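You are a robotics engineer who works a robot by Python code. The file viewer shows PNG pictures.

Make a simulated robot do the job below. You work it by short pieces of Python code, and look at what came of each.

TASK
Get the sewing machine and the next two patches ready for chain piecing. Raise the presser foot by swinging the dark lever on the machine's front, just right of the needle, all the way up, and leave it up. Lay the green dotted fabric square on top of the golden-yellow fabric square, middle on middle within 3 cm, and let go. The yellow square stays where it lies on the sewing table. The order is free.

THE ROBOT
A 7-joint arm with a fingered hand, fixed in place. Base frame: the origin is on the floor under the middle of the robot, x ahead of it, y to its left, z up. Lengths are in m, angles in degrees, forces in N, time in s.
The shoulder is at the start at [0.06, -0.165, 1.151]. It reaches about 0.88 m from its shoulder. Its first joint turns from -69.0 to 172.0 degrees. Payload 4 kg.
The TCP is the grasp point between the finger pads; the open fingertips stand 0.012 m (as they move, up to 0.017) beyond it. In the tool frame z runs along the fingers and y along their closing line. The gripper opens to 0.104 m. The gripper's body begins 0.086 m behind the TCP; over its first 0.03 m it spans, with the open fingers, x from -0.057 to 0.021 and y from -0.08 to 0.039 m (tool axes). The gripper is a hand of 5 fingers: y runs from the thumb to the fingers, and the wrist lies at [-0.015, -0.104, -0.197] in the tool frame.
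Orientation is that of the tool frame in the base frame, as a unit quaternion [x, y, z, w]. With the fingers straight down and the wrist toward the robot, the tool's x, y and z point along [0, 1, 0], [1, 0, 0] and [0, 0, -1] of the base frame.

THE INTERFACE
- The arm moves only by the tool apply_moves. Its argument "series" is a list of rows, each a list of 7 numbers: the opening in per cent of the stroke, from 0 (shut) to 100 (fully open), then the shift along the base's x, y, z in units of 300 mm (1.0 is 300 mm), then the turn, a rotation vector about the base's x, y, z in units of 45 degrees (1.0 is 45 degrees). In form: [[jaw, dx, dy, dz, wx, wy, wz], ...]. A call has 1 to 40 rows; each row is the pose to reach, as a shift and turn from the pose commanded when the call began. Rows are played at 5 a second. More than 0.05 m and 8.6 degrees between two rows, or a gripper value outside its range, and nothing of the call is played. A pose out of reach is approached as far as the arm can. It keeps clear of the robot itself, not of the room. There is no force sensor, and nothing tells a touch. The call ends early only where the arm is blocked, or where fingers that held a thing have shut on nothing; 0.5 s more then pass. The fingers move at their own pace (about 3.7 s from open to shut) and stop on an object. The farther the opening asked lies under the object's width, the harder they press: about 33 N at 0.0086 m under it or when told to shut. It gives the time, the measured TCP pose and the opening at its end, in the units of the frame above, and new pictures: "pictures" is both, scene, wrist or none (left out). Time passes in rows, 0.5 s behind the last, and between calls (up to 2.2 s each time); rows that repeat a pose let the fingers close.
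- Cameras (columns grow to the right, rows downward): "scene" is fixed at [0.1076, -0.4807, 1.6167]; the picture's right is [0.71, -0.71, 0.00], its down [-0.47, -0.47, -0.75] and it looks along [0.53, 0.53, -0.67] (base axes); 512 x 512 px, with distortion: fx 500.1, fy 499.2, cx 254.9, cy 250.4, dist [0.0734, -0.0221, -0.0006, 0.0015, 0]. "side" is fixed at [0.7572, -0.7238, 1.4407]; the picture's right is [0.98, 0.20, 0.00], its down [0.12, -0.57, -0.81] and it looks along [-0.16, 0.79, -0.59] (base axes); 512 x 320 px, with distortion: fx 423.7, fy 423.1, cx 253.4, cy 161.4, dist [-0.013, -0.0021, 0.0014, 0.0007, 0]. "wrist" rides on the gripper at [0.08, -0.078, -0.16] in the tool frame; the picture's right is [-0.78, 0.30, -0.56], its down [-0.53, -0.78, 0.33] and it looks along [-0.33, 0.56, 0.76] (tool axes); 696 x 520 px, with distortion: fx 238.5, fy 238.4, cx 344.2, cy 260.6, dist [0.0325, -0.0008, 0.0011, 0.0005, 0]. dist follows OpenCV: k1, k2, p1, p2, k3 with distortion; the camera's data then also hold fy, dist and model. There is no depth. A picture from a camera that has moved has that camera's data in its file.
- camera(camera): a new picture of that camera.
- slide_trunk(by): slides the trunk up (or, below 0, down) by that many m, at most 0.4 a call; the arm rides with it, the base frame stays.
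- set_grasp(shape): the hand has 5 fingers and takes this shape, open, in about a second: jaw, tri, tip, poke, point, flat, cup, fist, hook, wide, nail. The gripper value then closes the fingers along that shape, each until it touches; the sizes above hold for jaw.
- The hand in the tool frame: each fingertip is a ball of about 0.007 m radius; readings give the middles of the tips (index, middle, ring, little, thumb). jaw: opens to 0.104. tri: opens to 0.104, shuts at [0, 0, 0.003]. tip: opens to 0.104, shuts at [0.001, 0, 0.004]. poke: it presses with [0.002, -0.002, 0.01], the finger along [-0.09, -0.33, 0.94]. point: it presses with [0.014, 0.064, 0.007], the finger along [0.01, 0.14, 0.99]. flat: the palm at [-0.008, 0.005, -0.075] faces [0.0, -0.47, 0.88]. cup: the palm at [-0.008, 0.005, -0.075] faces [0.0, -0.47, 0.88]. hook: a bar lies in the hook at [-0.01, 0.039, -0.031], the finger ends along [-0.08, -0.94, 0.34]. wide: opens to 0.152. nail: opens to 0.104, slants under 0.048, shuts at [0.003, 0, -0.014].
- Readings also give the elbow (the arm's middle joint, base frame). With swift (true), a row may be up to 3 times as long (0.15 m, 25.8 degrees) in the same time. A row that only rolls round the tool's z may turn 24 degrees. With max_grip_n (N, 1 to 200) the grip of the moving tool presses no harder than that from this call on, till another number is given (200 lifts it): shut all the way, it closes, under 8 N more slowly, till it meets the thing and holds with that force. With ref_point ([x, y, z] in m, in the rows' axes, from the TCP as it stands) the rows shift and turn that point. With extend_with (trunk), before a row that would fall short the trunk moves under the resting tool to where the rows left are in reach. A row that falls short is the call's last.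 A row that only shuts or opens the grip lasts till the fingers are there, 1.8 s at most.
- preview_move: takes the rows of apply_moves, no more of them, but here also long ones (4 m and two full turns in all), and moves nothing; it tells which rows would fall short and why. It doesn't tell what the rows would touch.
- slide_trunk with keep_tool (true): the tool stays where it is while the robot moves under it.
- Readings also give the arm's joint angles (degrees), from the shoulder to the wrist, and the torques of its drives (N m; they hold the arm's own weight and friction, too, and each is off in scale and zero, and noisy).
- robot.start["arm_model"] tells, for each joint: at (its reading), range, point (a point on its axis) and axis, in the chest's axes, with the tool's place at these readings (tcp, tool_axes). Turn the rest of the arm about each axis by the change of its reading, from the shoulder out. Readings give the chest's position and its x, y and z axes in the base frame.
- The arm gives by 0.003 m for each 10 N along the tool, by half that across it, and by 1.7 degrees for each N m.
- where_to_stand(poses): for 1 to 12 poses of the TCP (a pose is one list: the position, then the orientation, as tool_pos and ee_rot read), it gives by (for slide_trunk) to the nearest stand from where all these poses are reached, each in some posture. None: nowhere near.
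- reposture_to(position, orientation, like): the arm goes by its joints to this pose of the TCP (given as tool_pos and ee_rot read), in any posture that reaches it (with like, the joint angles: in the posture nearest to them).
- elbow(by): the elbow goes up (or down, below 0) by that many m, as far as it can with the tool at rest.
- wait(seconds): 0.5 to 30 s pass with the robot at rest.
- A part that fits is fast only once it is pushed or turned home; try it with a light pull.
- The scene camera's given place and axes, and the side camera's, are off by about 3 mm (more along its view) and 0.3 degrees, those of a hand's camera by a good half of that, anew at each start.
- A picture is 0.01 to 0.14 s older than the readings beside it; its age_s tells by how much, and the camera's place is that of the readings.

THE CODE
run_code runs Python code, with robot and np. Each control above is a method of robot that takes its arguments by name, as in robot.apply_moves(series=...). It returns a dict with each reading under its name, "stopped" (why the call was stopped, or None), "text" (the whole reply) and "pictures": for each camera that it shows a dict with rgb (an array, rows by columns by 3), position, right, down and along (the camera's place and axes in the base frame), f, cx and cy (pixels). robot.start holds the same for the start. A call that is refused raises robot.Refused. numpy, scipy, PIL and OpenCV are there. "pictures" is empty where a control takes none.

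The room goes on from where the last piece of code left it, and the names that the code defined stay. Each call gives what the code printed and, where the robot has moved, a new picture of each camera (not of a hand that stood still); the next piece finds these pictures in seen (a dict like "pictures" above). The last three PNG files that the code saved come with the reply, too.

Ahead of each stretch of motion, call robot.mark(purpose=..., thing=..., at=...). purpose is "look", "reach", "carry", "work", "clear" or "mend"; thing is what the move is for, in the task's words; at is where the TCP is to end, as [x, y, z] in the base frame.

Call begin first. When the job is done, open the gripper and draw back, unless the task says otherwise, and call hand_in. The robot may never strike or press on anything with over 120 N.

Request:
begin()

```text
The code runs in /workdir/runs/start0.
t: 0.0
tool_pos: [0.349, -0.388, 1.0829]
ee_rot: [0.707, 0.708, 0.0, -0.001]
finger_gap: 0.1039
shape: jaw
fingertips: [[0.0055, 0.057, 0.0032], [-0.0107, 0.0597, 0.0034], [-0.0277, 0.0591, -0.0001], [-0.0433, 0.0566, -0.0188], [-0.0001, -0.0586, 0.002]]
joint angles: [42.0, 131.4, -37.8, 128.2, 113.2, -44.6, 11.9]
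joint torques: [1.84, 7.26, 3.88, -3.79, -0.08, 0.97, 0.06]
elbow: [-0.0735, -0.429, 1.3215]
trunk travel left (down, up): [-0.646, 0.264]
chest position: [-0.0004, -0.0031, 1.1517]
chest axes: [[1.0, 0.0004, -0.0003], [-0.0004, 1.0, 0.0036], [0.0003, -0.0036, 1.0]]
at 0 s; pictures: scene, wrist, side
```

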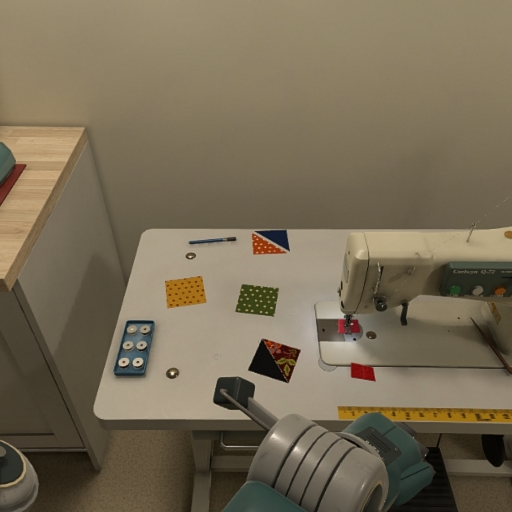

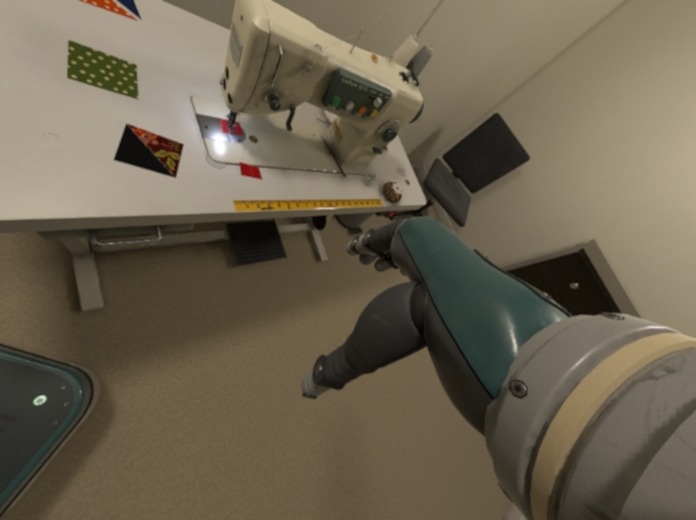

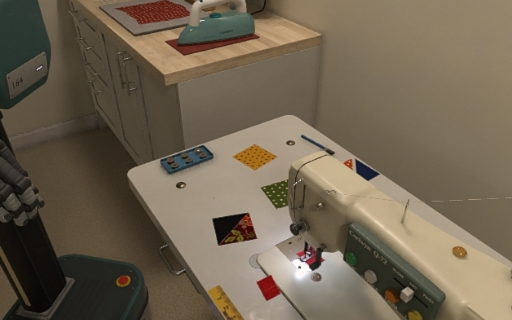

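```python
import cv2, json
from PIL import Image
S=robot.start
print(S.keys())
print(S['text'])
print(S['arm_model'])
P=S['pictures']
for k,v in P.items():
    print(k,{a:b for a,b in v.items() if a!='rgb'})
def crop(p,x0,y0,x1,y1,s,name):
    im=p['rgb'][y0:y1,x0:x1]
    im=cv2.resize(im,None,fx=s,fy=s,interpolation=cv2.INTER_CUBIC)
    Image.fromarray(im).save(name)
crop(P['scene'],300,210,512,400,5,'a.png')
crop(P['side'],240,130,420,310,6,'b.png')
crop(P['wrist'],180,0,440,220,4,'c.png')
```

```text
dict_keys(['stopped', 'text', 't', 'tool_pos', 'ee_rot', 'finger_gap', 'shape', 'fingertips', 'joint angles', 'joint torques', 'elbow', 'trunk travel left (down, up)', 'chest position', 'chest axes', 'pictures', 'arm_model'])
t: 0.0
tool_pos: [0.349, -0.388, 1.0829]
ee_rot: [0.707, 0.708, 0.0, -0.001]
finger_gap: 0.1039
shape: jaw
fingertips: [[0.0055, 0.057, 0.0032], [-0.0107, 0.0597, 0.0034], [-0.0277, 0.0591, -0.0001], [-0.0433, 0.0566, -0.0188], [-0.0001, -0.0586, 0.002]]
joint angles: [42.0, 131.4, -37.8, 128.2, 113.2, -44.6, 11.9]
joint torques: [1.84, 7.26, 3.88, -3.79, -0.08, 0.97, 0.06]
elbow: [-0.0735, -0.429, 1.3215]
trunk travel left (down, up): [-0.646, 0.264]
chest position: [-0.0004, -0.0031, 1.1517]
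chest axes: [[1.0, 0.0004, -0.0003], [-0.0004, 1.0, 0.0036], [0.0003, -0.0036, 1.0]]
{'at': [42.03, 131.37, -37.8, 128.17, 113.16, -44.57, 11.92], 'range': [[-66.0, 170.0], [-23.0, 147.0], [-147.0, 147.0], [2.0, 144.0], [-164.0, 164.0], [-115.0, 115.0], [-172.0, 172.0]], 'point': [[0.0597, -0.0908, 0.0003], [0.0597, -0.1608, 0.0005], [0.0146, -0.2372, 0.0508], [-0.0729, -0.4235, 0.1721], [0.0313, -0.4254, 0.1662], [0.2439, -0.3939, 0.1321], [0.277, -0.3942, 0.0882]], 'axis': [[0.0, -1.0, 0.0036], [-0.7427, -0.0024, -0.6697], [-0.4426, -0.7487, 0.4935], [0.058, 0.5253, 0.8489], [0.977, 0.1447, -0.1564], [0.1657, -0.9775, 0.1302], [0.602, -0.0044, -0.7985]], 'slides': [False, False, False, False, False, False, False], 'tcp': [0.3484, -0.38, -0.0652], 'tool_axes': [[-0.0008, 1.0, -0.0061], [1.0, 0.0008, 0.0002], [0.0002, -0.0061, -1.0]]}
scene {'position': array([ 0.1076, -0.4807,  1.6167]), 'right': array([ 0.7083, -0.7059,  0.    ]), 'down': array([-0.4696, -0.4712, -0.7466]), 'along': array([ 0.527 ,  0.5288, -0.6653]), 'f': 500.1, 'cx': 254.9, 'cy': 250.4, 'fy': 499.2, 'dist': array([ 0.0734, -0.0221, -0.0006,  0.0015,  0.    ]), 'model': 'radial', 'age_s': 0.1}
wrist {'position': array([ 0.2708, -0.3092,  1.2431]), 'right': array([ 0.2964, -0.7773,  0.5549]), 'down': array([-0.7765, -0.5344, -0.3337]), 'along': array([ 0.556 , -0.3319, -0.762 ]), 'f': 238.5, 'cx': 344.2, 'cy': 260.6, 'fy': 238.4, 'dist': array([ 0.0325, -0.0008,  0.0011,  0.0005,  0.    ]), 'model': 'radial', 'age_s': 0.017}
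side {'position': array([ 0.7572, -0.7238,  1.4407]), 'right': array([0.9802, 0.1982, 0.    ]), 'down': array([ 0.1162, -0.5745, -0.8102]), 'along': array([-0.1606,  0.7941, -0.5861]), 'f': 423.7, 'cx': 253.4, 'cy': 161.4, 'fy': 423.1, 'dist': array([-0.013 , -0.0021,  0.0014,  0.0007,  0.    ]), 'model': 'radial', 'age_s': 0.066}
at 0 s; pictures: a.png, b.png, c.png
```

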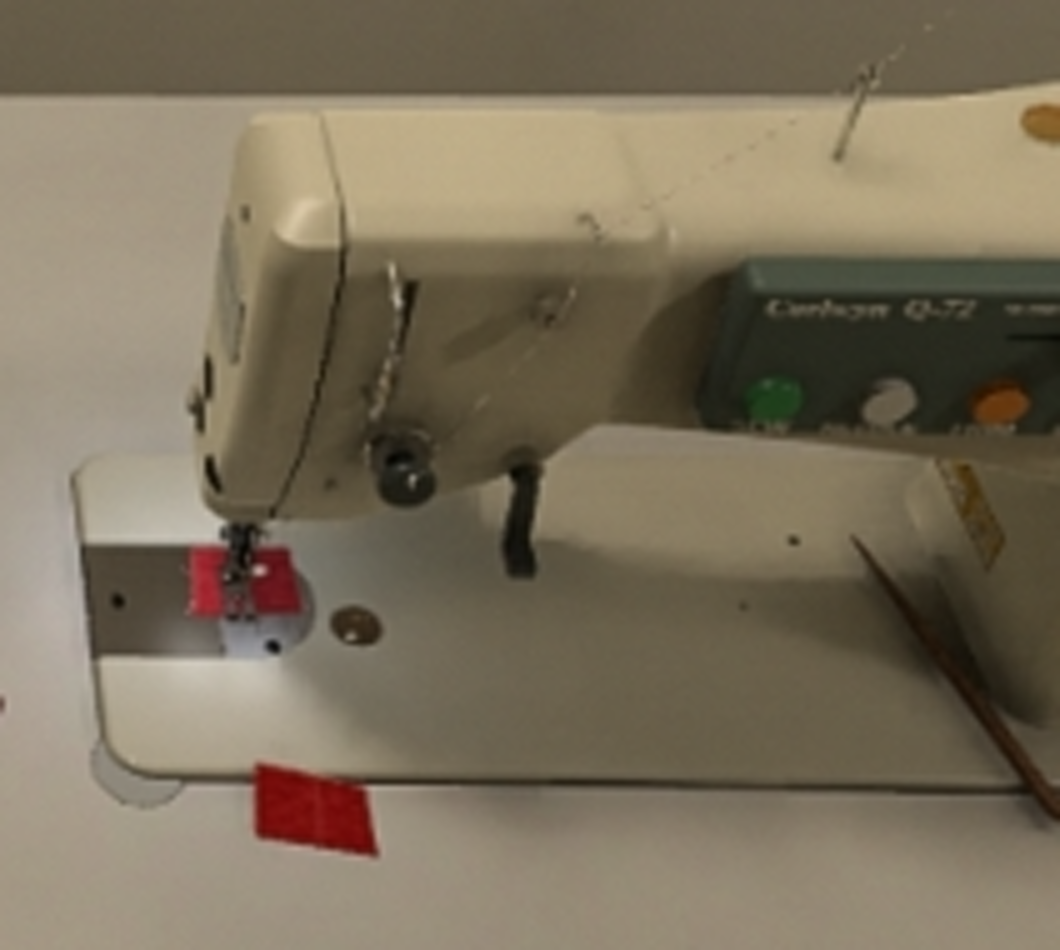

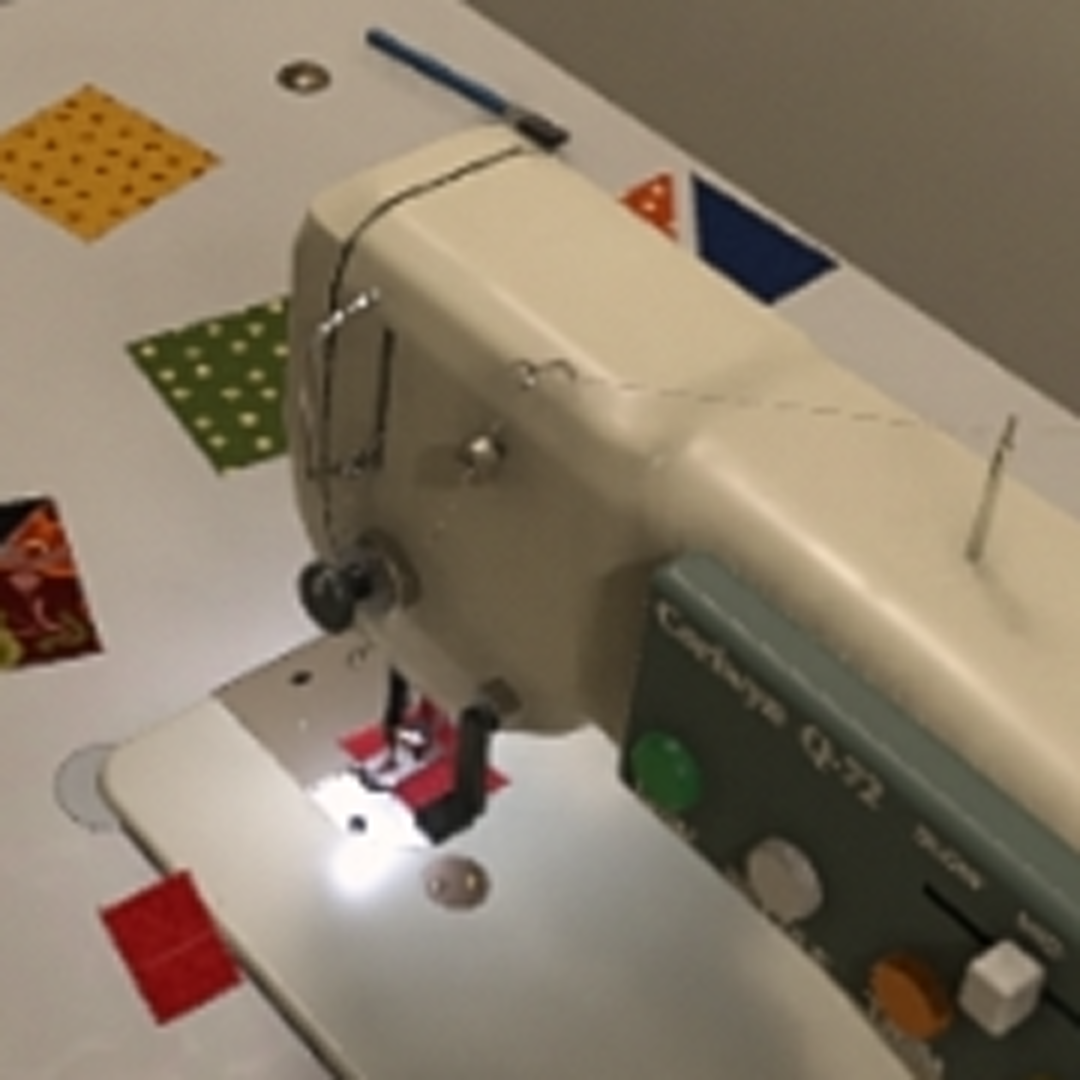

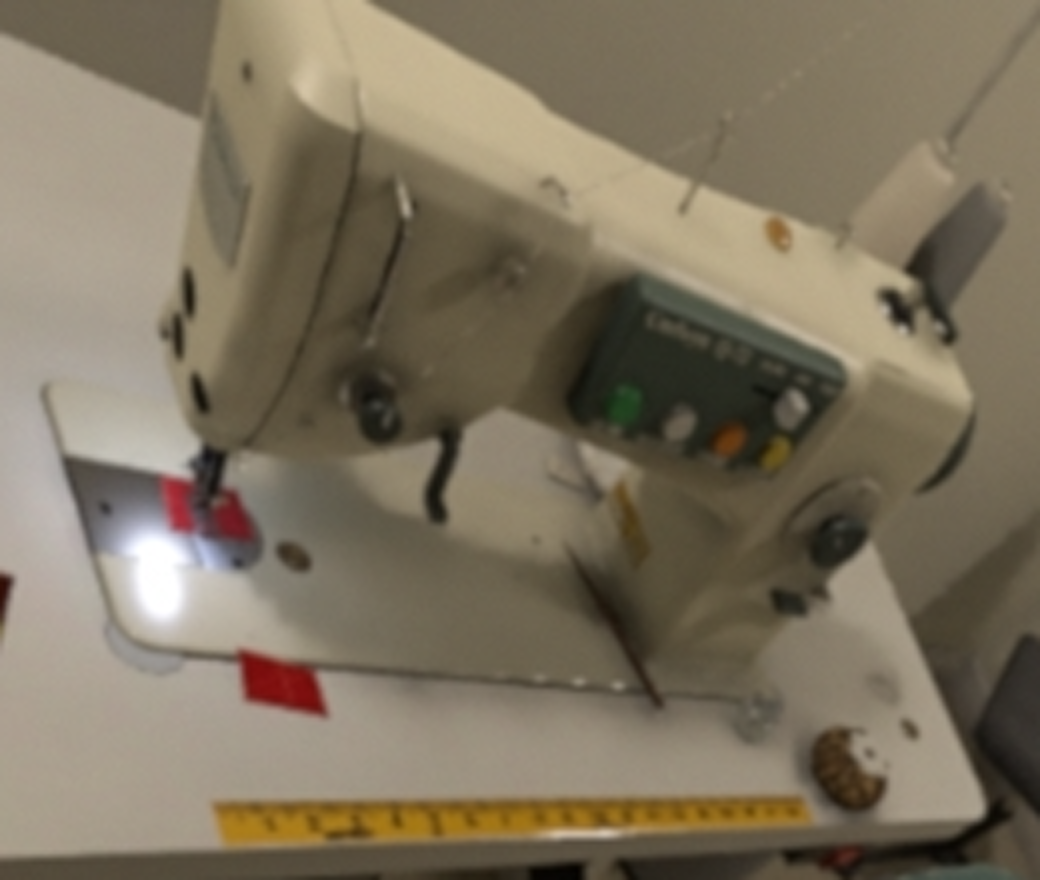

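```python
from scipy.spatial.transform import Rotation as R
from scipy.optimize import least_squares
np.set_printoptions(precision=4,suppress=True)
def K(p): return np.array([[p['f'],0,p['cx']],[0,p['fy'],p['cy']],[0,0,1]])
def RM(p): return np.stack([p['right'],p['down'],p['along']],1)
def ray(p,uv):
    n=cv2.undistortPointsIter(np.array([[uv]],float),K(p),np.array(p['dist']),None,None,(3,100,1e-9))[0,0]
    d=RM(p)@np.array([n[0],n[1],1]); return np.array(p['position']),d/np.linalg.norm(d)
def proj(p,X):
    X=np.atleast_2d(np.array(X,float))
    c=(X-p['position'])@RM(p)
    return cv2.projectPoints(c,np.zeros(3),np.zeros(3),K(p),np.array(p['dist']))[0][:,0]
def onz(p,uv,z):
    o,d=ray(p,uv); return o+d*(z-o[2])/d[2]
def tri(obs):
    A=np.zeros((3,3));b=np.zeros(3)
    for p,uv in obs:
        o,d=ray(p,uv);M=np.eye(3)-np.outer(d,d);A+=M;b+=M@o
    X=np.linalg.solve(A,b)
    r=least_squares(lambda X:np.concatenate([proj(p,X)[0]-uv for p,uv in obs]),X)
    return r.x,r.fun
def cropg(p,x0,y0,x1,y1,s,name,pts=None,step=10):
    im=p['rgb'][y0:y1,x0:x1]
    im=cv2.resize(im,None,fx=s,fy=s,interpolation=cv2.INTER_CUBIC).copy()
    for x in range((x0+step-1)//step*step,x1,step):
        X=int((x-x0+0.5)*s); cv2.line(im,(X,0),(X,8),(0,255,255),1); cv2.putText(im,str(x),(X-12,20),0,0.38,(0,255,255),1)
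    for y in range((y0+step-1)//step*step,y1,step):
        Y=int((y-y0+0.5)*s); cv2.line(im,(0,Y),(8,Y),(0,255,255),1); cv2.putText(im,str(y),(10,Y+4),0,0.38,(0,255,255),1)
    if pts is not None:
        for u in proj(p,pts):
            cv2.circle(im,(int((u[0]-x0+.5)*s),int((u[1]-y0+.5)*s)),3,(255,0,255),-1)
    Image.fromarray(im).save(name)
cropg(P['scene'],155,220,310,390,6,'a.png')
cropg(P['side'],205,130,310,255,8,'b.png')
cropg(P['wrist'],55,25,200,190,6,'c.png')
```

```text
at 0 s; pictures: a.png, b.png, c.png
```

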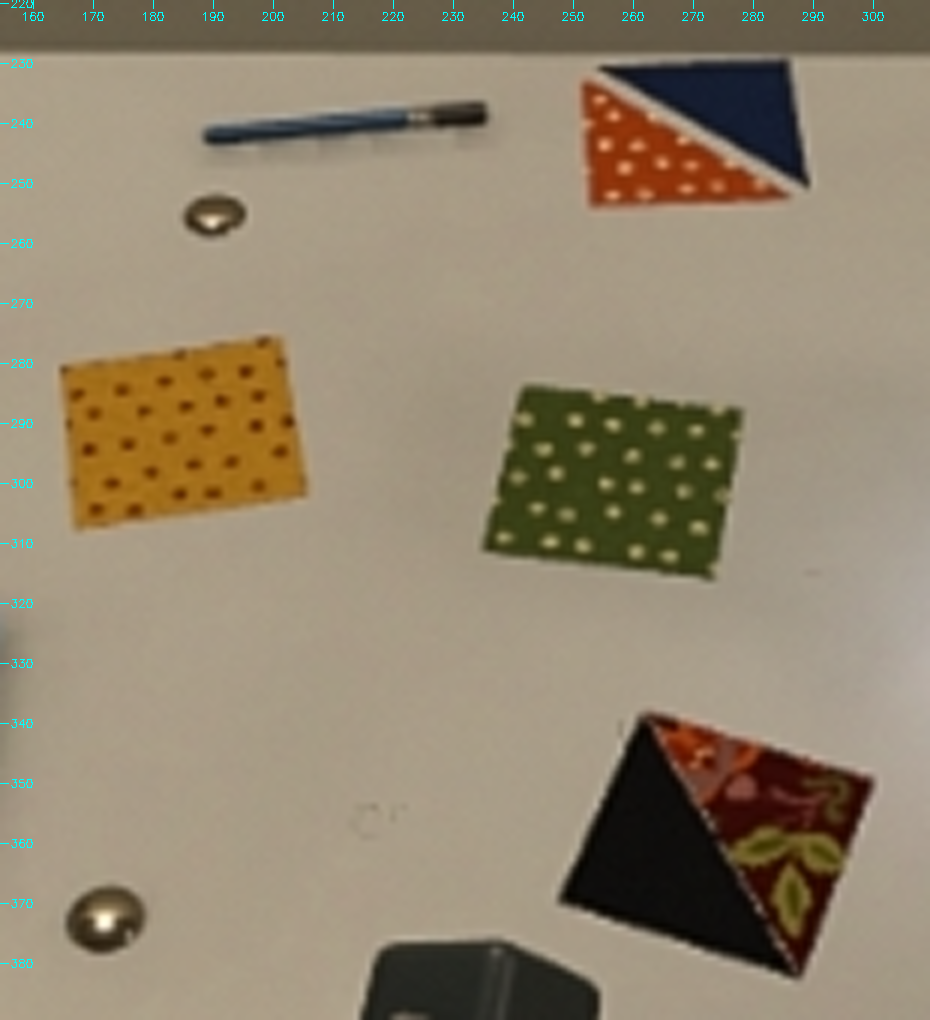

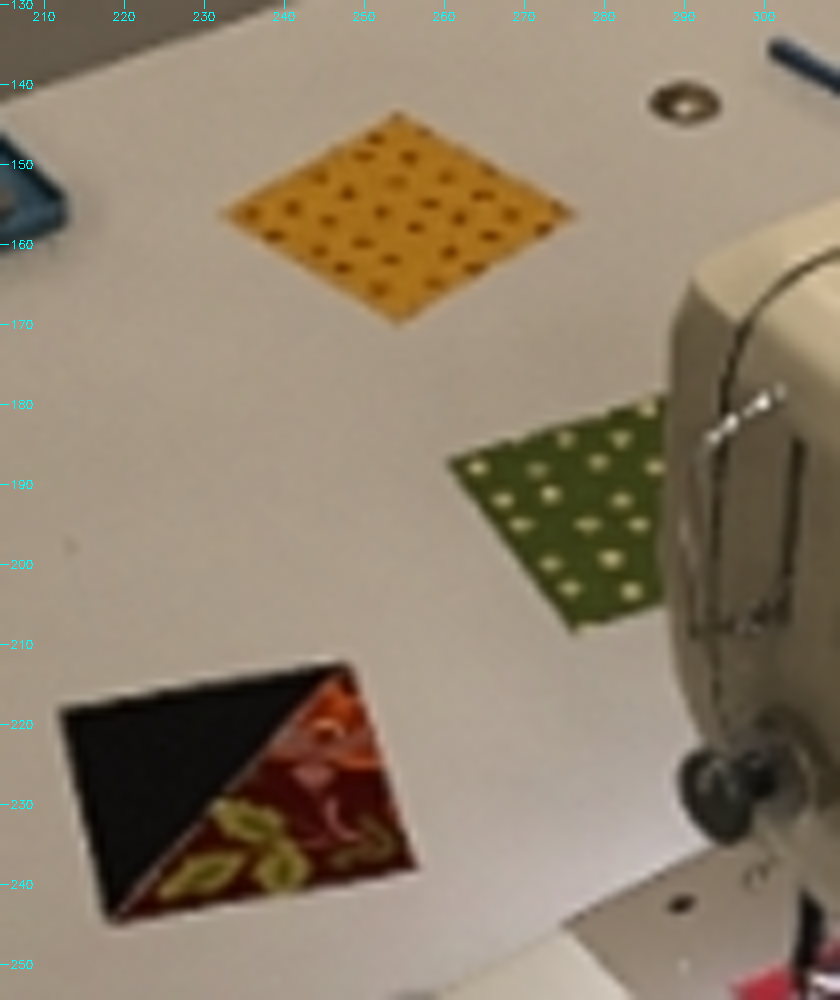

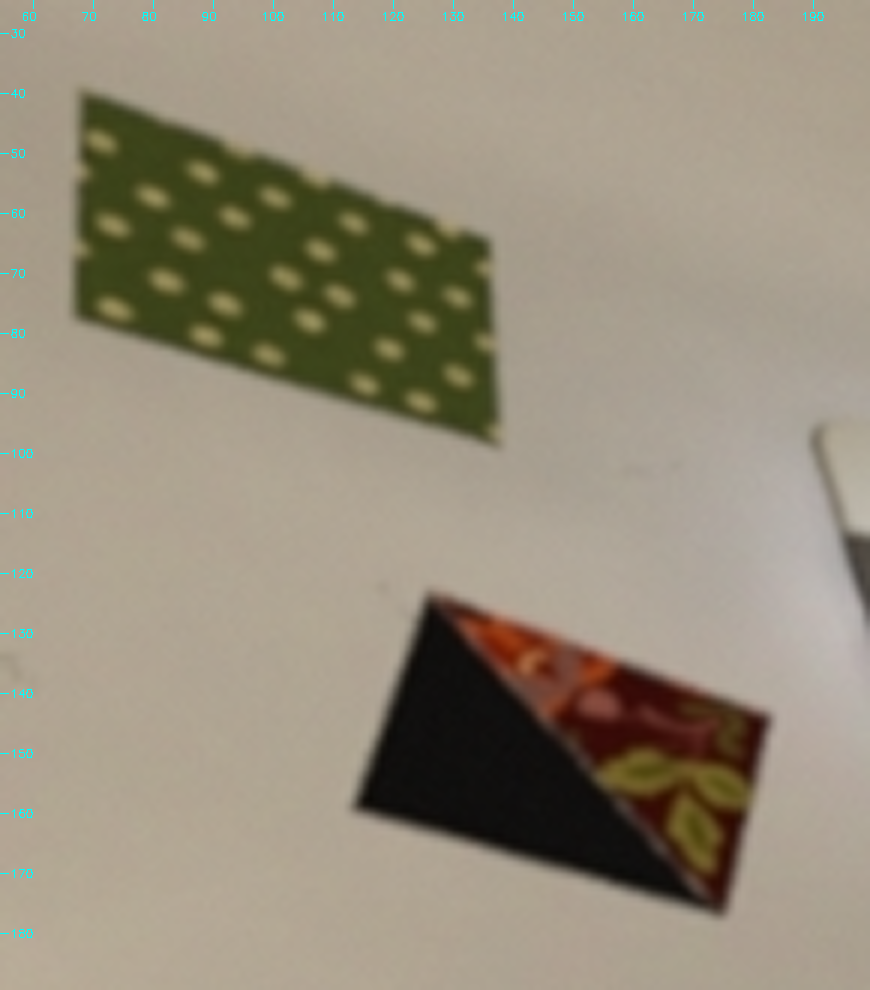

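```python
sc,sd,wr=P['scene'],P['side'],P['wrist']
def U(x0,y0,s): return lambda x,y:np.array([x0+x/s-.5,y0+y/s-.5])
a=U(155,220,6);b=U(205,130,8);c=U(55,25,6)
pts={
'y1':[(sc,a(60,366)),(sd,b(398,111))],
'y2':[(sc,a(282,335)),(sd,b(579,213))],
'y3':[(sc,a(309,495)),(sd,b(399,326))],
'y4':[(sc,a(75,531)),(sd,b(218,214))],
'g1':[(sc,a(522,384)),(wr,c(80,88))],
'g2':[(sc,a(744,408)),(wr,c(491,238))],
'g3':[(sc,a(715,579)),(sd,b(577,634)),(wr,c(502,447))],
'g4':[(sc,a(482,550)),(sd,b(445,460)),(wr,c(73,318))],
'k1':[(sc,a(644,709)),(sd,b(351,661)),(wr,c(429,590))],
'k2':[(sc,a(876,779)),(sd,b(419,869)),(wr,c(772,716))],
'k3':[(sc,a(801,980)),(sd,b(108,925)),(wr,c(724,916))],
'k4':[(sc,a(557,902)),(sd,b(58,708)),(wr,c(353,808))],
}
T={}
for k,o in pts.items():
    X,e=tri(o);T[k]=X;print(k,X,e)
for n in 'ygk':
    Q=np.array([T[n+str(i)] for i in (1,2,3,4)]);print(n,Q.mean(0),np.linalg.norm(Q-np.roll(Q,1,0),axis=1))
cropg(sc,370,280,440,340,14,'a.png',step=5)
cropg(sd,285,215,355,290,14,'b.png',step=5)
cropg(wr,255,80,325,145,14,'c.png',step=5)
```

```text
y1 [0.5555 0.2771 0.7627] [-0.1131 -0.9933 -0.6131  1.0332]
y2 [0.6297 0.2276 0.7628] [-0.1013 -0.8994 -0.5251  0.8855]
y3 [0.5809 0.1544 0.761 ] [-0.1153 -0.8207 -0.5009  0.8153]
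y4 [0.5065 0.2036 0.7611] [-0.1464 -1.0334 -0.6683  1.0876]
g1 [0.6864 0.1422 0.7523] [ 1.1062 -0.0592 -0.5923  0.2133]
g2 [0.7315 0.0632 0.7623] [ 0.8849  0.2591 -0.5393 -0.0641]
g3 [0.6617 0.0121 0.7623] [ 1.1851 -0.7195 -1.0192  1.8042 -0.8717 -0.6865]
g4 [0.6092 0.0825 0.7624] [ 1.3517 -0.2894 -0.8333  1.9468 -0.7309 -0.6924]
k1 [ 0.599  -0.012   0.7625] [ 1.1211 -0.6816 -0.9548  1.6032 -0.8287 -0.538 ]
k2 [ 0.6342 -0.0896  0.7631] [ 0.6628 -1.0021 -1.1136  1.61   -0.7319 -0.6304]
k3 [ 0.5565 -0.1252  0.7627] [ 0.9048 -1.404  -1.1287  1.4397 -0.9481 -0.0517]
k4 [ 0.5208 -0.0488  0.7633] [ 1.5824 -1.0526 -1.0532  1.6181 -1.1456 -0.1536]
y [0.5681 0.2157 0.7619] [0.0884 0.0892 0.088  0.0892]
g [0.6722 0.075  0.7598] [0.0981 0.0915 0.0865 0.0879]
k [ 0.5776 -0.0689  0.7629] [0.0864 0.0852 0.0854 0.0843]
at 0 s; pictures: a.png, b.png, c.png
```

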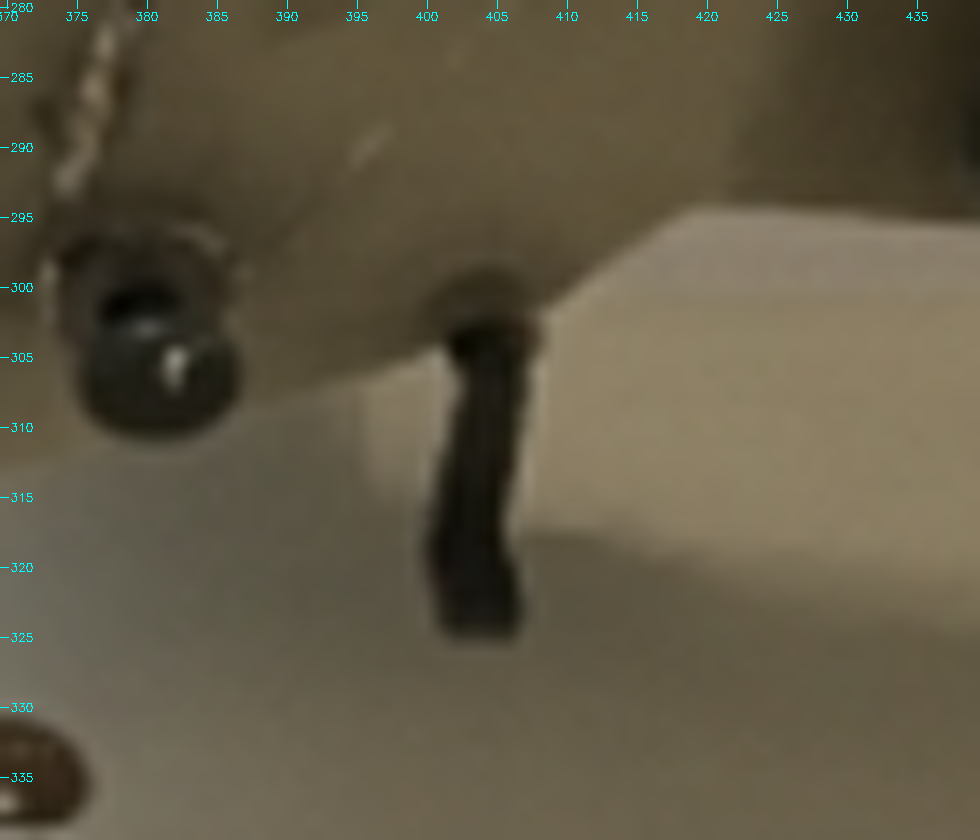

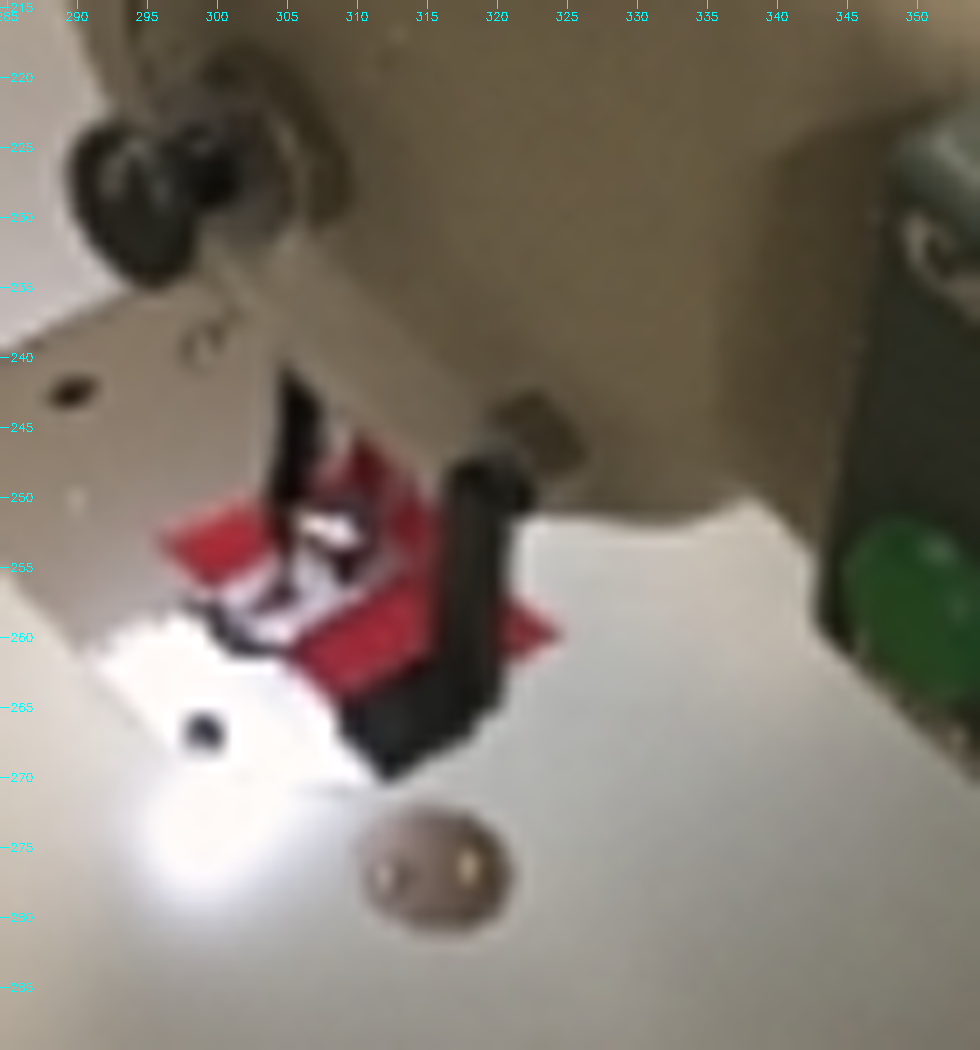

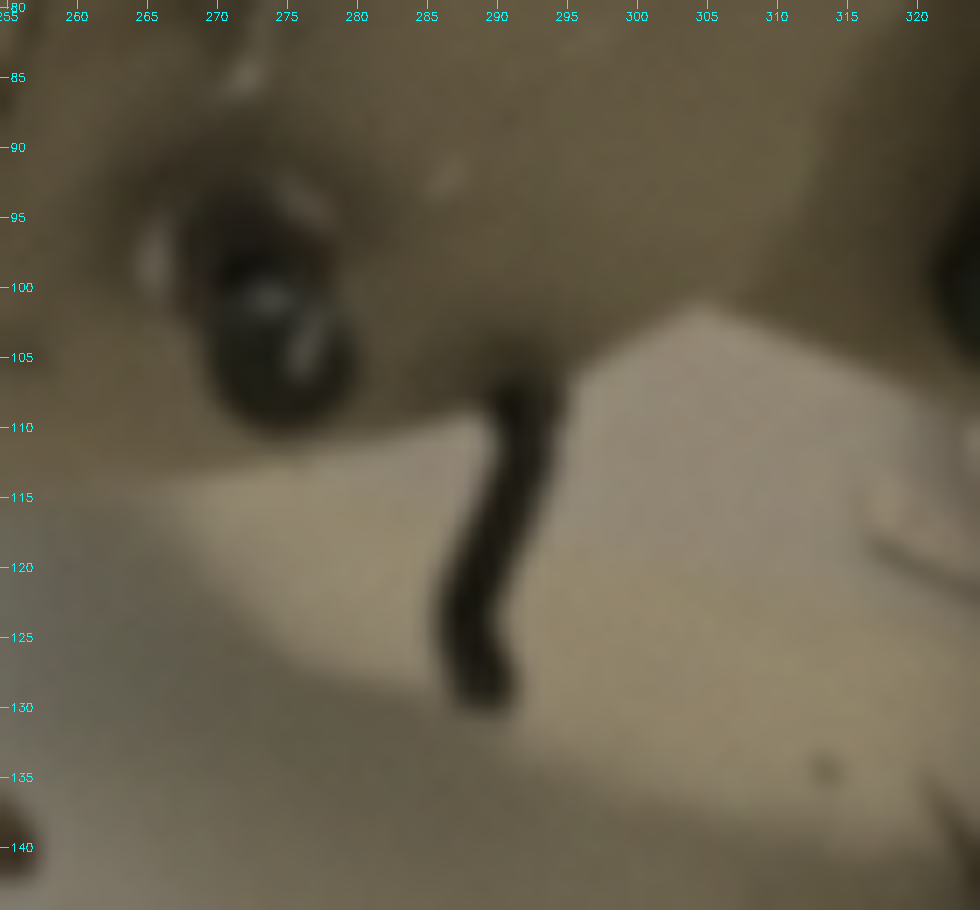

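```python
a=U(370,280,14);b=U(285,215,14);c=U(255,80,14)
A5=U(300,210,5);B6=U(240,130,6);C4=U(180,0,4)
pts2={
'hub':[(sc,a(492,338)),(sd,b(490,480)),(wr,c(527,395))],
'bend':[(sc,a(468,545)),(sd,b(462,690)),(wr,c(467,620))],
'tip':[(sc,a(482,632)),(sd,b(365,745)),(wr,c(487,702))],
'knob':[(sc,a(160,380)),(sd,b(133,207)),(wr,c(283,365))],
'screw':[(sc,A5(356,626)),(sd,b(437,871)),(wr,C4(293,556))],
'hole':[(sc,A5(273,647)),(sd,b(204,732)),(wr,C4(238,562))],
'hole2':[(sc,A5(118,601)),(sd,b(72,392)),(wr,C4(105,508))],
'green':[(sc,A5(775,402)),(sd,B6(660,773)),(wr,C4(623,405))],
'white':[(sc,A5(890,403)),(sd,B6(780,882)),(wr,C4(680,424))],
'orange':[(sc,A5(1002,405)),(sd,B6(906,1000)),(wr,C4(731,440))],
'pin':[(sc,A5(838,158)),(sd,B6(974,560)),(wr,C4(684,211))],
'red1':[(sc,A5(256,763)),(sd,B6(187,869)),(wr,C4(238,649))],
'red2':[(sc,A5(379,857)),(sd,B6(161,1026)),(wr,C4(328,716))],
'red3':[(sc,A5(255,836)),(sd,B6(99,909)),(wr,C4(246,701))],
'guide':[(sc,A5(547,311)),(sd,B6(480,453)),(wr,C4(513,271))],
}
eu=np.array([1,-1,0])/2**.5;ev=np.array([1,1,0])/2**.5;ez=np.array([0,0,1.])
for k,o in pts2.items():
    X,e=tri(o);T[k]=X;print(k,X,'uv',np.round([X@eu,X@ev],4),e)
for uv in [(150,229),(340,229),(110,418),(330,418),(340,366),(500,368)]:
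    X=onz(sc,uv,.762);print(uv,X,X@eu,X@ev)
# top-down rectified
def rect(p,z,u0,u1,v0,v1,res=0.001):
    us=np.arange(u0,u1,res);vs=np.arange(v1,v0,-res)
    UU,VV=np.meshgrid(us,vs)
    X=UU[...,None]*eu+VV[...,None]*ev+z*ez
    m=proj(p,X.reshape(-1,3)).reshape(*UU.shape,2).astype(np.float32)
    return cv2.remap(p['rgb'],m[...,0],m[...,1],cv2.INTER_CUBIC)
Image.fromarray(rect(sc,.762,0.05,1.05,0.15,0.85)).save('a.png')
```

```text
hub [ 0.7683 -0.2213  0.9036] uv [0.6997 0.3868] [-0.0896 -0.9365 -0.3239  0.4171 -0.0358  0.3242]
bend [ 0.7672 -0.2262  0.868 ] uv [0.7024 0.3826] [-0.0966 -1.6892 -1.0973  1.6471 -0.2639 -0.4957]
tip [ 0.7563 -0.2357  0.8666] uv [0.7014 0.3681] [-0.063  -1.698  -1.0713  1.5503 -0.3036 -0.3827]
knob [ 0.7207 -0.1991  0.9154] uv [0.6504 0.3688] [ 0.2544 -1.1394 -1.0401  1.6179 -0.4495 -0.7877]
screw [ 0.7685 -0.1693  0.7656] uv [0.6631 0.4237] [ 0.0501 -1.3    -0.8688  1.2347 -0.3291 -0.3   ]
hole [ 0.7335 -0.1523  0.7672] uv [0.6264 0.4109] [ 0.3731 -1.3527 -0.9046  1.1835 -0.6019 -0.1537]
hole2 [ 0.7061 -0.0909  0.7666] uv [0.5636 0.4351] [ 0.4968 -1.0262 -0.9618  1.416  -0.6045 -0.534 ]
green [ 0.8115 -0.2833  0.9572] uv [0.7742 0.3735] [-0.511  -1.5227 -0.7278  1.3143  0.2538 -0.2238]
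white [ 0.8397 -0.3119  0.9575] uv [0.8144 0.3732] [-0.5706 -1.5972 -0.7943  1.4501  0.2904 -0.4156]
orange [ 0.867  -0.3399  0.9576] uv [0.8534 0.3727] [-0.487  -1.725  -0.7859  1.3466  0.1898 -0.2815]
pin [ 0.8766 -0.2562  1.0162] uv [0.8011 0.4387] [-0.0792 -0.9368 -0.651   1.3758 -0.0218 -0.8272]
red1 [ 0.6803 -0.1829  0.7669] uv [0.6104 0.3517] [ 0.2721 -1.319  -1.1255  1.4815 -0.6064 -0.529 ]
red2 [ 0.6822 -0.2408  0.7625] uv [0.6527 0.3121] [-0.1437 -1.8661 -1.051   1.377  -0.2957  0.1543]
red3 [ 0.6544 -0.2027  0.7642] uv [0.606  0.3194] [ 0.473  -1.5562 -1.2965  1.584  -0.8729 -0.4486]
guide [ 0.7586 -0.2169  0.9933] uv [0.6898 0.383 ] [ 0.4482 -1.4629 -1.1651  1.9103 -0.5761 -0.8629]
(150, 229) [0.6458 0.4593 0.762 ] 0.1318447400291859 0.7814501753189413
(340, 229) [1.008  0.0984 0.762 ] 0.6431266705492339 0.7823314993520664
(110, 418) [0.265  0.0573 0.762 ] 0.14689151542985493 0.22790925286111582
(330, 418) [ 0.5529 -0.2308  0.762 ] 0.5541334605044339 0.22774889770149684
(340, 366) [ 0.6575 -0.1734  0.762 ] 0.5875096372647068 0.34229639830002595
(500, 368) [ 0.8813 -0.398   0.762 ] 0.9045988314239719 0.34179282588203996
at 0 s; pictures: a.png
```

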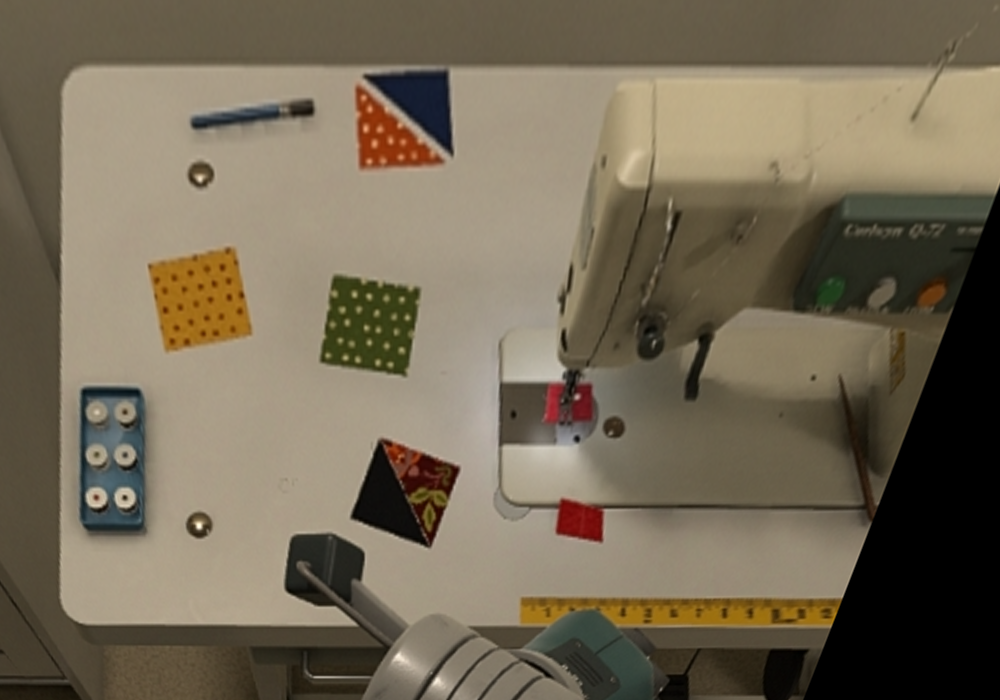

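```python
def W(u,v,z): return u*eu+v*ev+z*ez
def UV(X): X=np.array(X); return np.stack([X@eu,X@ev,X@ez],-1)
def onv(p,uv,v):
    o,d=ray(p,uv); return o+d*(v-o@ev)/(d@ev)
for uv in [(370,313),(395,306),(409,301),(418.5,294.5),(440,295.5),(439,290),(449,262)]:
    print(uv,UV(onv(sc,uv,.40)),UV(onv(sc,uv,.385)))
print('panel corner',UV(tri([(sc,A5(708,425)),(sd,B6(620,772)),(wr,C4(578,420))])[0]))
print('panel top corner',UV(tri([(sc,A5(748,283)),(sd,B6(655,578)),(wr,C4(640,298))])[0]))
def orient(pitch,yaw,roll):
    # tool z: along +v, pitched down, yawed toward +u ; roll: tool y from up toward right
    p,y,r=np.radians([pitch,yaw,roll])
    z=np.cos(p)*(np.cos(y)*ev+np.sin(y)*eu)-np.sin(p)*ez
    rt=np.cross(z,ez);rt/=np.linalg.norm(rt);up=np.cross(rt,z)
    yy=np.cos(r)*up+np.sin(r)*rt
    return R.from_matrix(np.stack([np.cross(yy,z),yy,z],1))
cur_p=np.array(S['tool_pos']);cur_R=R.from_quat(S['ee_rot'])
def row(j,p,Rr,p0,R0): return [float(j),*((p-p0)/.3).tolist(),*((Rr*R0.inv()).as_rotvec()/np.radians(45)).tolist()]
tipT=np.array([0.014,0.063,0.0])
for o in [(40,10,0),(30,15,35),(22,20,55),(12,25,80)]:
    Rr=orient(*o)
    f=W(.686,.385,.872)
    p=f-Rr.apply(tipT)
    print(o,'turn',np.degrees((Rr*cur_R.inv()).magnitude()),'tcp',p,'wrist',UV(p+Rr.apply([-.015,-.104,-.197])),'cam',UV(p+Rr.apply([.08,-.078,-.16])))
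    body=np.array([[x,y,z] for x in(-.057,.021) for y in(-.08,.039) for z in(-.086,-.116)])
    fist=np.array([[x,y,z] for x in(-.058,.028) for y in(-.052,.041) for z in(-.012,-.129)])
    print('  body min z',(p+Rr.apply(body))[:,2].min(),'fist',UV(p+Rr.apply(fist)).min(0),UV(p+Rr.apply(fist)).max(0))
    print('  ',robot.preview_move(series=[row(100,p,Rr,cur_p,cur_R)])['text'])
```

```text
(370, 313) [0.6436 0.4    0.8584] [0.6385 0.385  0.8755]
(395, 306) [0.6889 0.4    0.8795] [0.6828 0.385  0.8961]
(409, 301) [0.713  0.4    0.8941] [0.7063 0.385  0.9104]
(418.5, 294.5) [0.7272 0.4    0.9125] [0.7202 0.385  0.9284]
(440, 295.5) [0.7681 0.4    0.91  ] [0.7601 0.385  0.926 ]
(439, 290) [0.7626 0.4    0.9251] [0.7547 0.385  0.9408]
(449, 262) [0.7627 0.4    0.9976] [0.7549 0.385  1.0116]
panel corner [0.7574 0.379  0.9383]
panel top corner [0.7557 0.3818 1.0048]
(40, 10, 0) turn 60.38103992484207 tcp [ 0.7322 -0.2475  0.8237] wrist [0.6697 0.1256 0.8707] cam [0.584  0.1865 0.8668]
  body min z 0.8177353790670285 fist [0.6422 0.2024 0.7916] [0.7529 0.3645 0.9381]
   every row is in reach
fingertips at the last pose, as now bent (base frame): [[0.761, -0.219, 0.867], [0.772, -0.232, 0.867], [0.779, -0.247, 0.869], [0.775, -0.269, 0.88], [0.702, -0.267, 0.777]]
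(30, 15, 35) turn 60.21959842128296 tcp [ 0.7192 -0.2064  0.8204] wrist [0.5524 0.1647 0.8376] cam [0.5097 0.2486 0.8848]
  body min z 0.7782869180646372 fist [0.5711 0.2135 0.7607] [0.7204 0.3764 0.9278]
   every row is in reach
fingertips at the last pose, as now bent (base frame): [[0.757, -0.216, 0.863], [0.761, -0.23, 0.855], [0.761, -0.246, 0.849], [0.748, -0.267, 0.849], [0.683, -0.187, 0.778]]
(22, 20, 55) turn 73.6274502580837 tcp [ 0.7227 -0.1809  0.8279] wrist [0.4953 0.2124 0.835 ] cam [0.4877 0.2886 0.9071]
  body min z 0.7742423979971749 fist [0.542  0.2394 0.7607] [0.6949 0.3903 0.9193]
   every row is in reach
fingertips at the last pose, as now bent (base frame): [[0.756, -0.212, 0.862], [0.757, -0.224, 0.85], [0.753, -0.236, 0.838], [0.736, -0.252, 0.833], [0.692, -0.14, 0.796]]
(12, 25, 80) turn 95.43170473935571 tcp [ 0.7321 -0.1586  0.8478] wrist [0.455  0.2669 0.8567] cam [0.4872 0.3143 0.9449]
  body min z 0.7971979467990196 fist [0.5273 0.2604 0.7856] [0.6662 0.4221 0.9086]
   every row is in reach
fingertips at the last pose, as now bent (base frame): [[0.757, -0.208, 0.863], [0.756, -0.212, 0.847], [0.75, -0.218, 0.831], [0.73, -0.226, 0.82], [0.712, -0.103, 0.838]]
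at 0 s; pictures: scene, wrist, side
```

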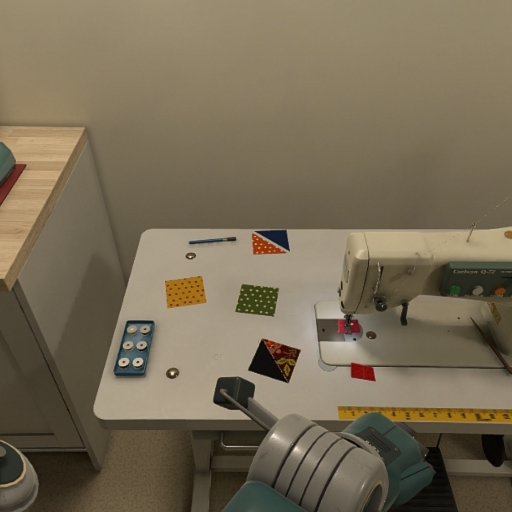

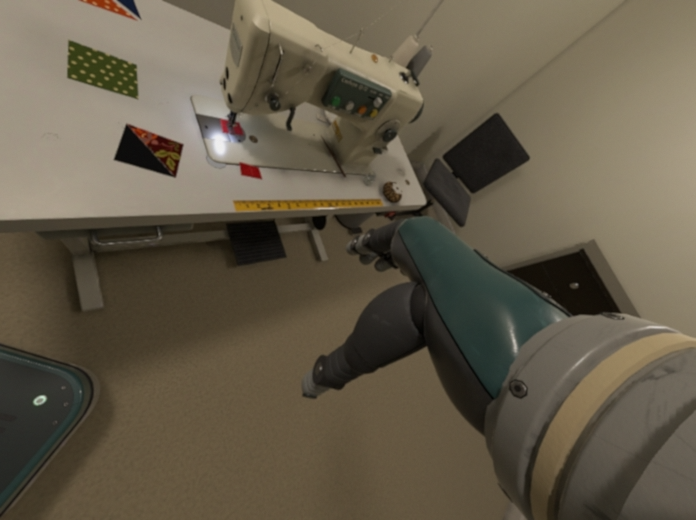

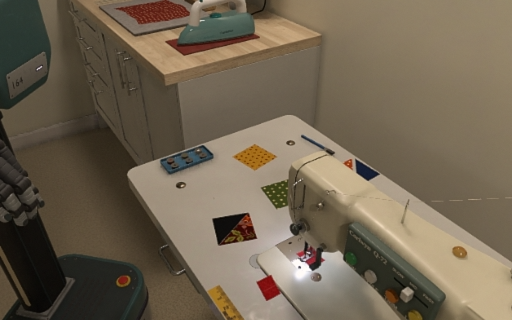

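```python
from scipy.spatial.transform import Slerp
from scipy.interpolate import CubicSpline, PchipInterpolator
cmd={'p':cur_p.copy(),'R':cur_R,'j':100.}
LOG=[]
def play(poses,pictures='both',**kw):
    rows=[row(j,p,Rr,cmd['p'],cmd['R']) for j,p,Rr in poses]
    r=robot.apply_moves(series=rows,pictures=pictures,**kw)
    j,p,Rr=poses[-1]
    cmd.update(p=np.array(p),R=Rr,j=j)
    LOG.append(r)
    print(r['text']);print('stopped',r['stopped'],'err',np.array(r['tool_pos'])-p,np.degrees((R.from_quat(r['ee_rot'])*Rr.inv()).as_rotvec()))
    return r
def ease(n,a=.3):
    t=np.arange(1,n+1)/n; vm=1/(1-a)
    return np.where(t<a,vm*t*t/(2*a),np.where(t>1-a,1-vm*(1-t)**2/(2*a),vm*(t-a/2)))
def path(way,R1=None,j1=None,step=.04,ang=7.,nmin=2,rot_end=1.):
    R1=cmd['R'] if R1 is None else R1; j1=cmd['j'] if j1 is None else j1
    Q=np.array([cmd['p']]+list(way))
    # Bezier through control points
    from scipy.special import comb
    t=np.linspace(0,1,400)[:,None];m=len(Q)-1
    C=sum(comb(m,i)*t**i*(1-t)**(m-i)*Q[i] for i in range(m+1))
    s=np.r_[0,np.cumsum(np.linalg.norm(np.diff(C,axis=0),axis=1))];L=s[-1]
    A=np.degrees((R1*cmd['R'].inv()).magnitude())
    n=max(nmin,int(np.ceil(max(L/step,A/ang/rot_end)/.7)))
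    sl=Slerp([0,1],R.concatenate([cmd['R'],R1]))
    return [(cmd['j']+(j1-cmd['j'])*min(1,e/rot_end),np.array([np.interp(e*L,s,C[:,k]) for k in range(3)]),sl(min(1,e/rot_end))) for e in np.clip(ease(n),0,1)]
def prev(poses): print(robot.preview_move(series=[row(j,p,Rr,cmd['p'],cmd['R']) for j,p,Rr in poses])['text'])
RL=orient(33,8,0)
p1=W(.678,.322,.884)-RL.apply(tipT)
ps=path([p1],RL);print(len(ps));prev(ps)
robot.mark(purpose='reach',thing='dark presser foot lever',at=p1.tolist())
r=robot.set_grasp(shape='point');print(r['text'])
r=play(ps)
```

```text
16
every row is in reach
fingertips at the last pose, as now bent (base frame): [[0.711, -0.257, 0.879], [0.723, -0.27, 0.879], [0.73, -0.285, 0.881], [0.726, -0.308, 0.89], [0.664, -0.301, 0.781]]
t: 1.6
tool_pos: [0.3489, -0.3879, 1.0826]
ee_rot: [0.707, 0.707, 0.0, -0.001]
finger_gap: 0.0
shape: point
fingertips: [[0.014, 0.066, -0.001], [-0.0101, -0.0075, -0.0568], [-0.0248, -0.0105, -0.0614], [-0.0384, -0.0114, -0.0613], [0.0194, 0.0324, -0.0271]]
joint angles: [42.0, 131.3, -37.8, 128.2, 113.1, -44.5, 12.0]
joint torques: [2.03, 7.45, 4.04, -3.68, -0.06, 0.89, 0.02]
elbow: [-0.0735, -0.429, 1.3215]
trunk travel left (down, up): [-0.646, 0.264]
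chest position: [-0.0005, -0.0031, 1.1517]
chest axes: [[1.0, 0.0, -0.0002], [0.0, 1.0, 0.0036], [0.0002, -0.0036, 1.0]]
t: 6.8
tool_pos: [0.6879, -0.2825, 0.8304]
ee_rot: [0.393, 0.787, 0.426, 0.211]
finger_gap: 0.0
shape: point
fingertips: [[0.0143, 0.0633, -0.0005], [-0.0098, -0.0069, -0.0572], [-0.0254, -0.0102, -0.0637], [-0.0368, -0.0093, -0.0677], [0.0183, 0.0298, -0.027]]
joint angles: [28.2, 35.1, -13.2, 54.8, 139.3, -48.6, -103.8]
joint torques: [19.69, 7.78, 2.84, 6.24, 0.55, -0.25, 0.09]
elbow: [0.2091, -0.3547, 0.9154]
joints allow a turn about the tool's z of: [70.0, -50.0]
trunk travel left (down, up): [-0.646, 0.264]
chest position: [0.0038, -0.0031, 1.151]
chest axes: [[1.0, 0.0, -0.0024], [0.0, 1.0, 0.0033], [0.0024, -0.0033, 1.0]]
stopped None err [-0.0002  0.0011 -0.0008] [-0.0107  0.2734  0.0128]
at 7 s; pictures: scene, wrist, side
```

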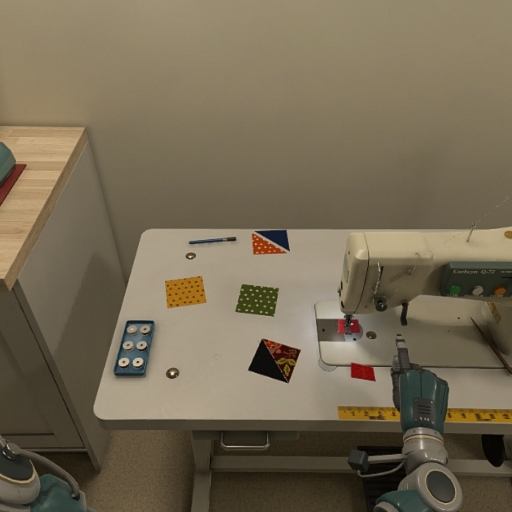

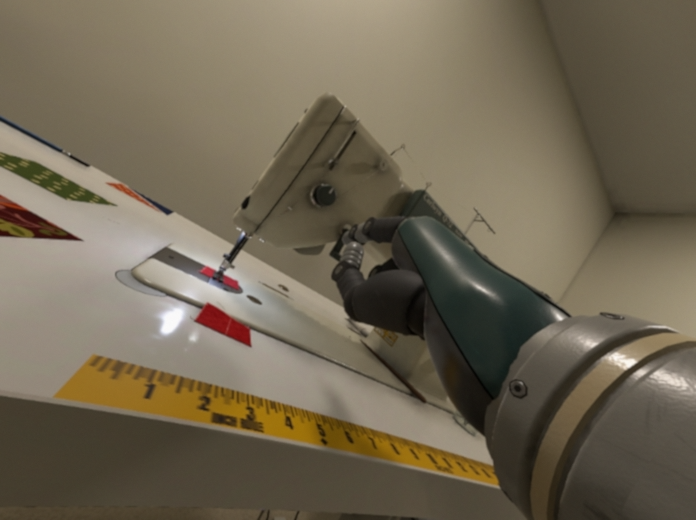

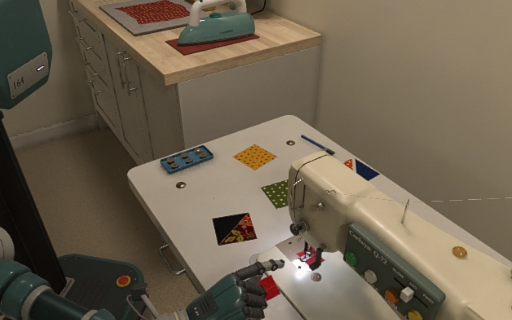

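```python
P1=dict(seen)
def tips(r): return np.array(r['tool_pos'])+R.from_quat(r['ee_rot']).apply(np.array(r['fingertips']))
print(UV(tips(r)))
pp=[tips(r)[0],tips(r)[4]]
cropg(P1['wrist'],290,170,390,285,9,'a.png',step=10)
cropg(P1['side'],240,215,345,295,10,'b.png',pts=pp)
cropg(P1['scene'],365,285,445,380,10,'c.png',pts=pp)
print(proj(P1['wrist'],[T['hub'],T['bend'],T['tip'],T['knob']]+pp))
```

```text
[[0.6769 0.3226 0.8837]
 [0.6888 0.2342 0.8559]
 [0.7032 0.2248 0.8567]
 [0.7141 0.2204 0.8596]
 [0.6673 0.283  0.8702]]
[[348.3578 227.2453]
 [335.0862 253.4701]
 [338.5168 256.4914]
 [328.045  192.7454]
 [348.185  237.6125]
 [351.3379 252.3496]]
at 7 s; pictures: a.png, b.png, c.png
```

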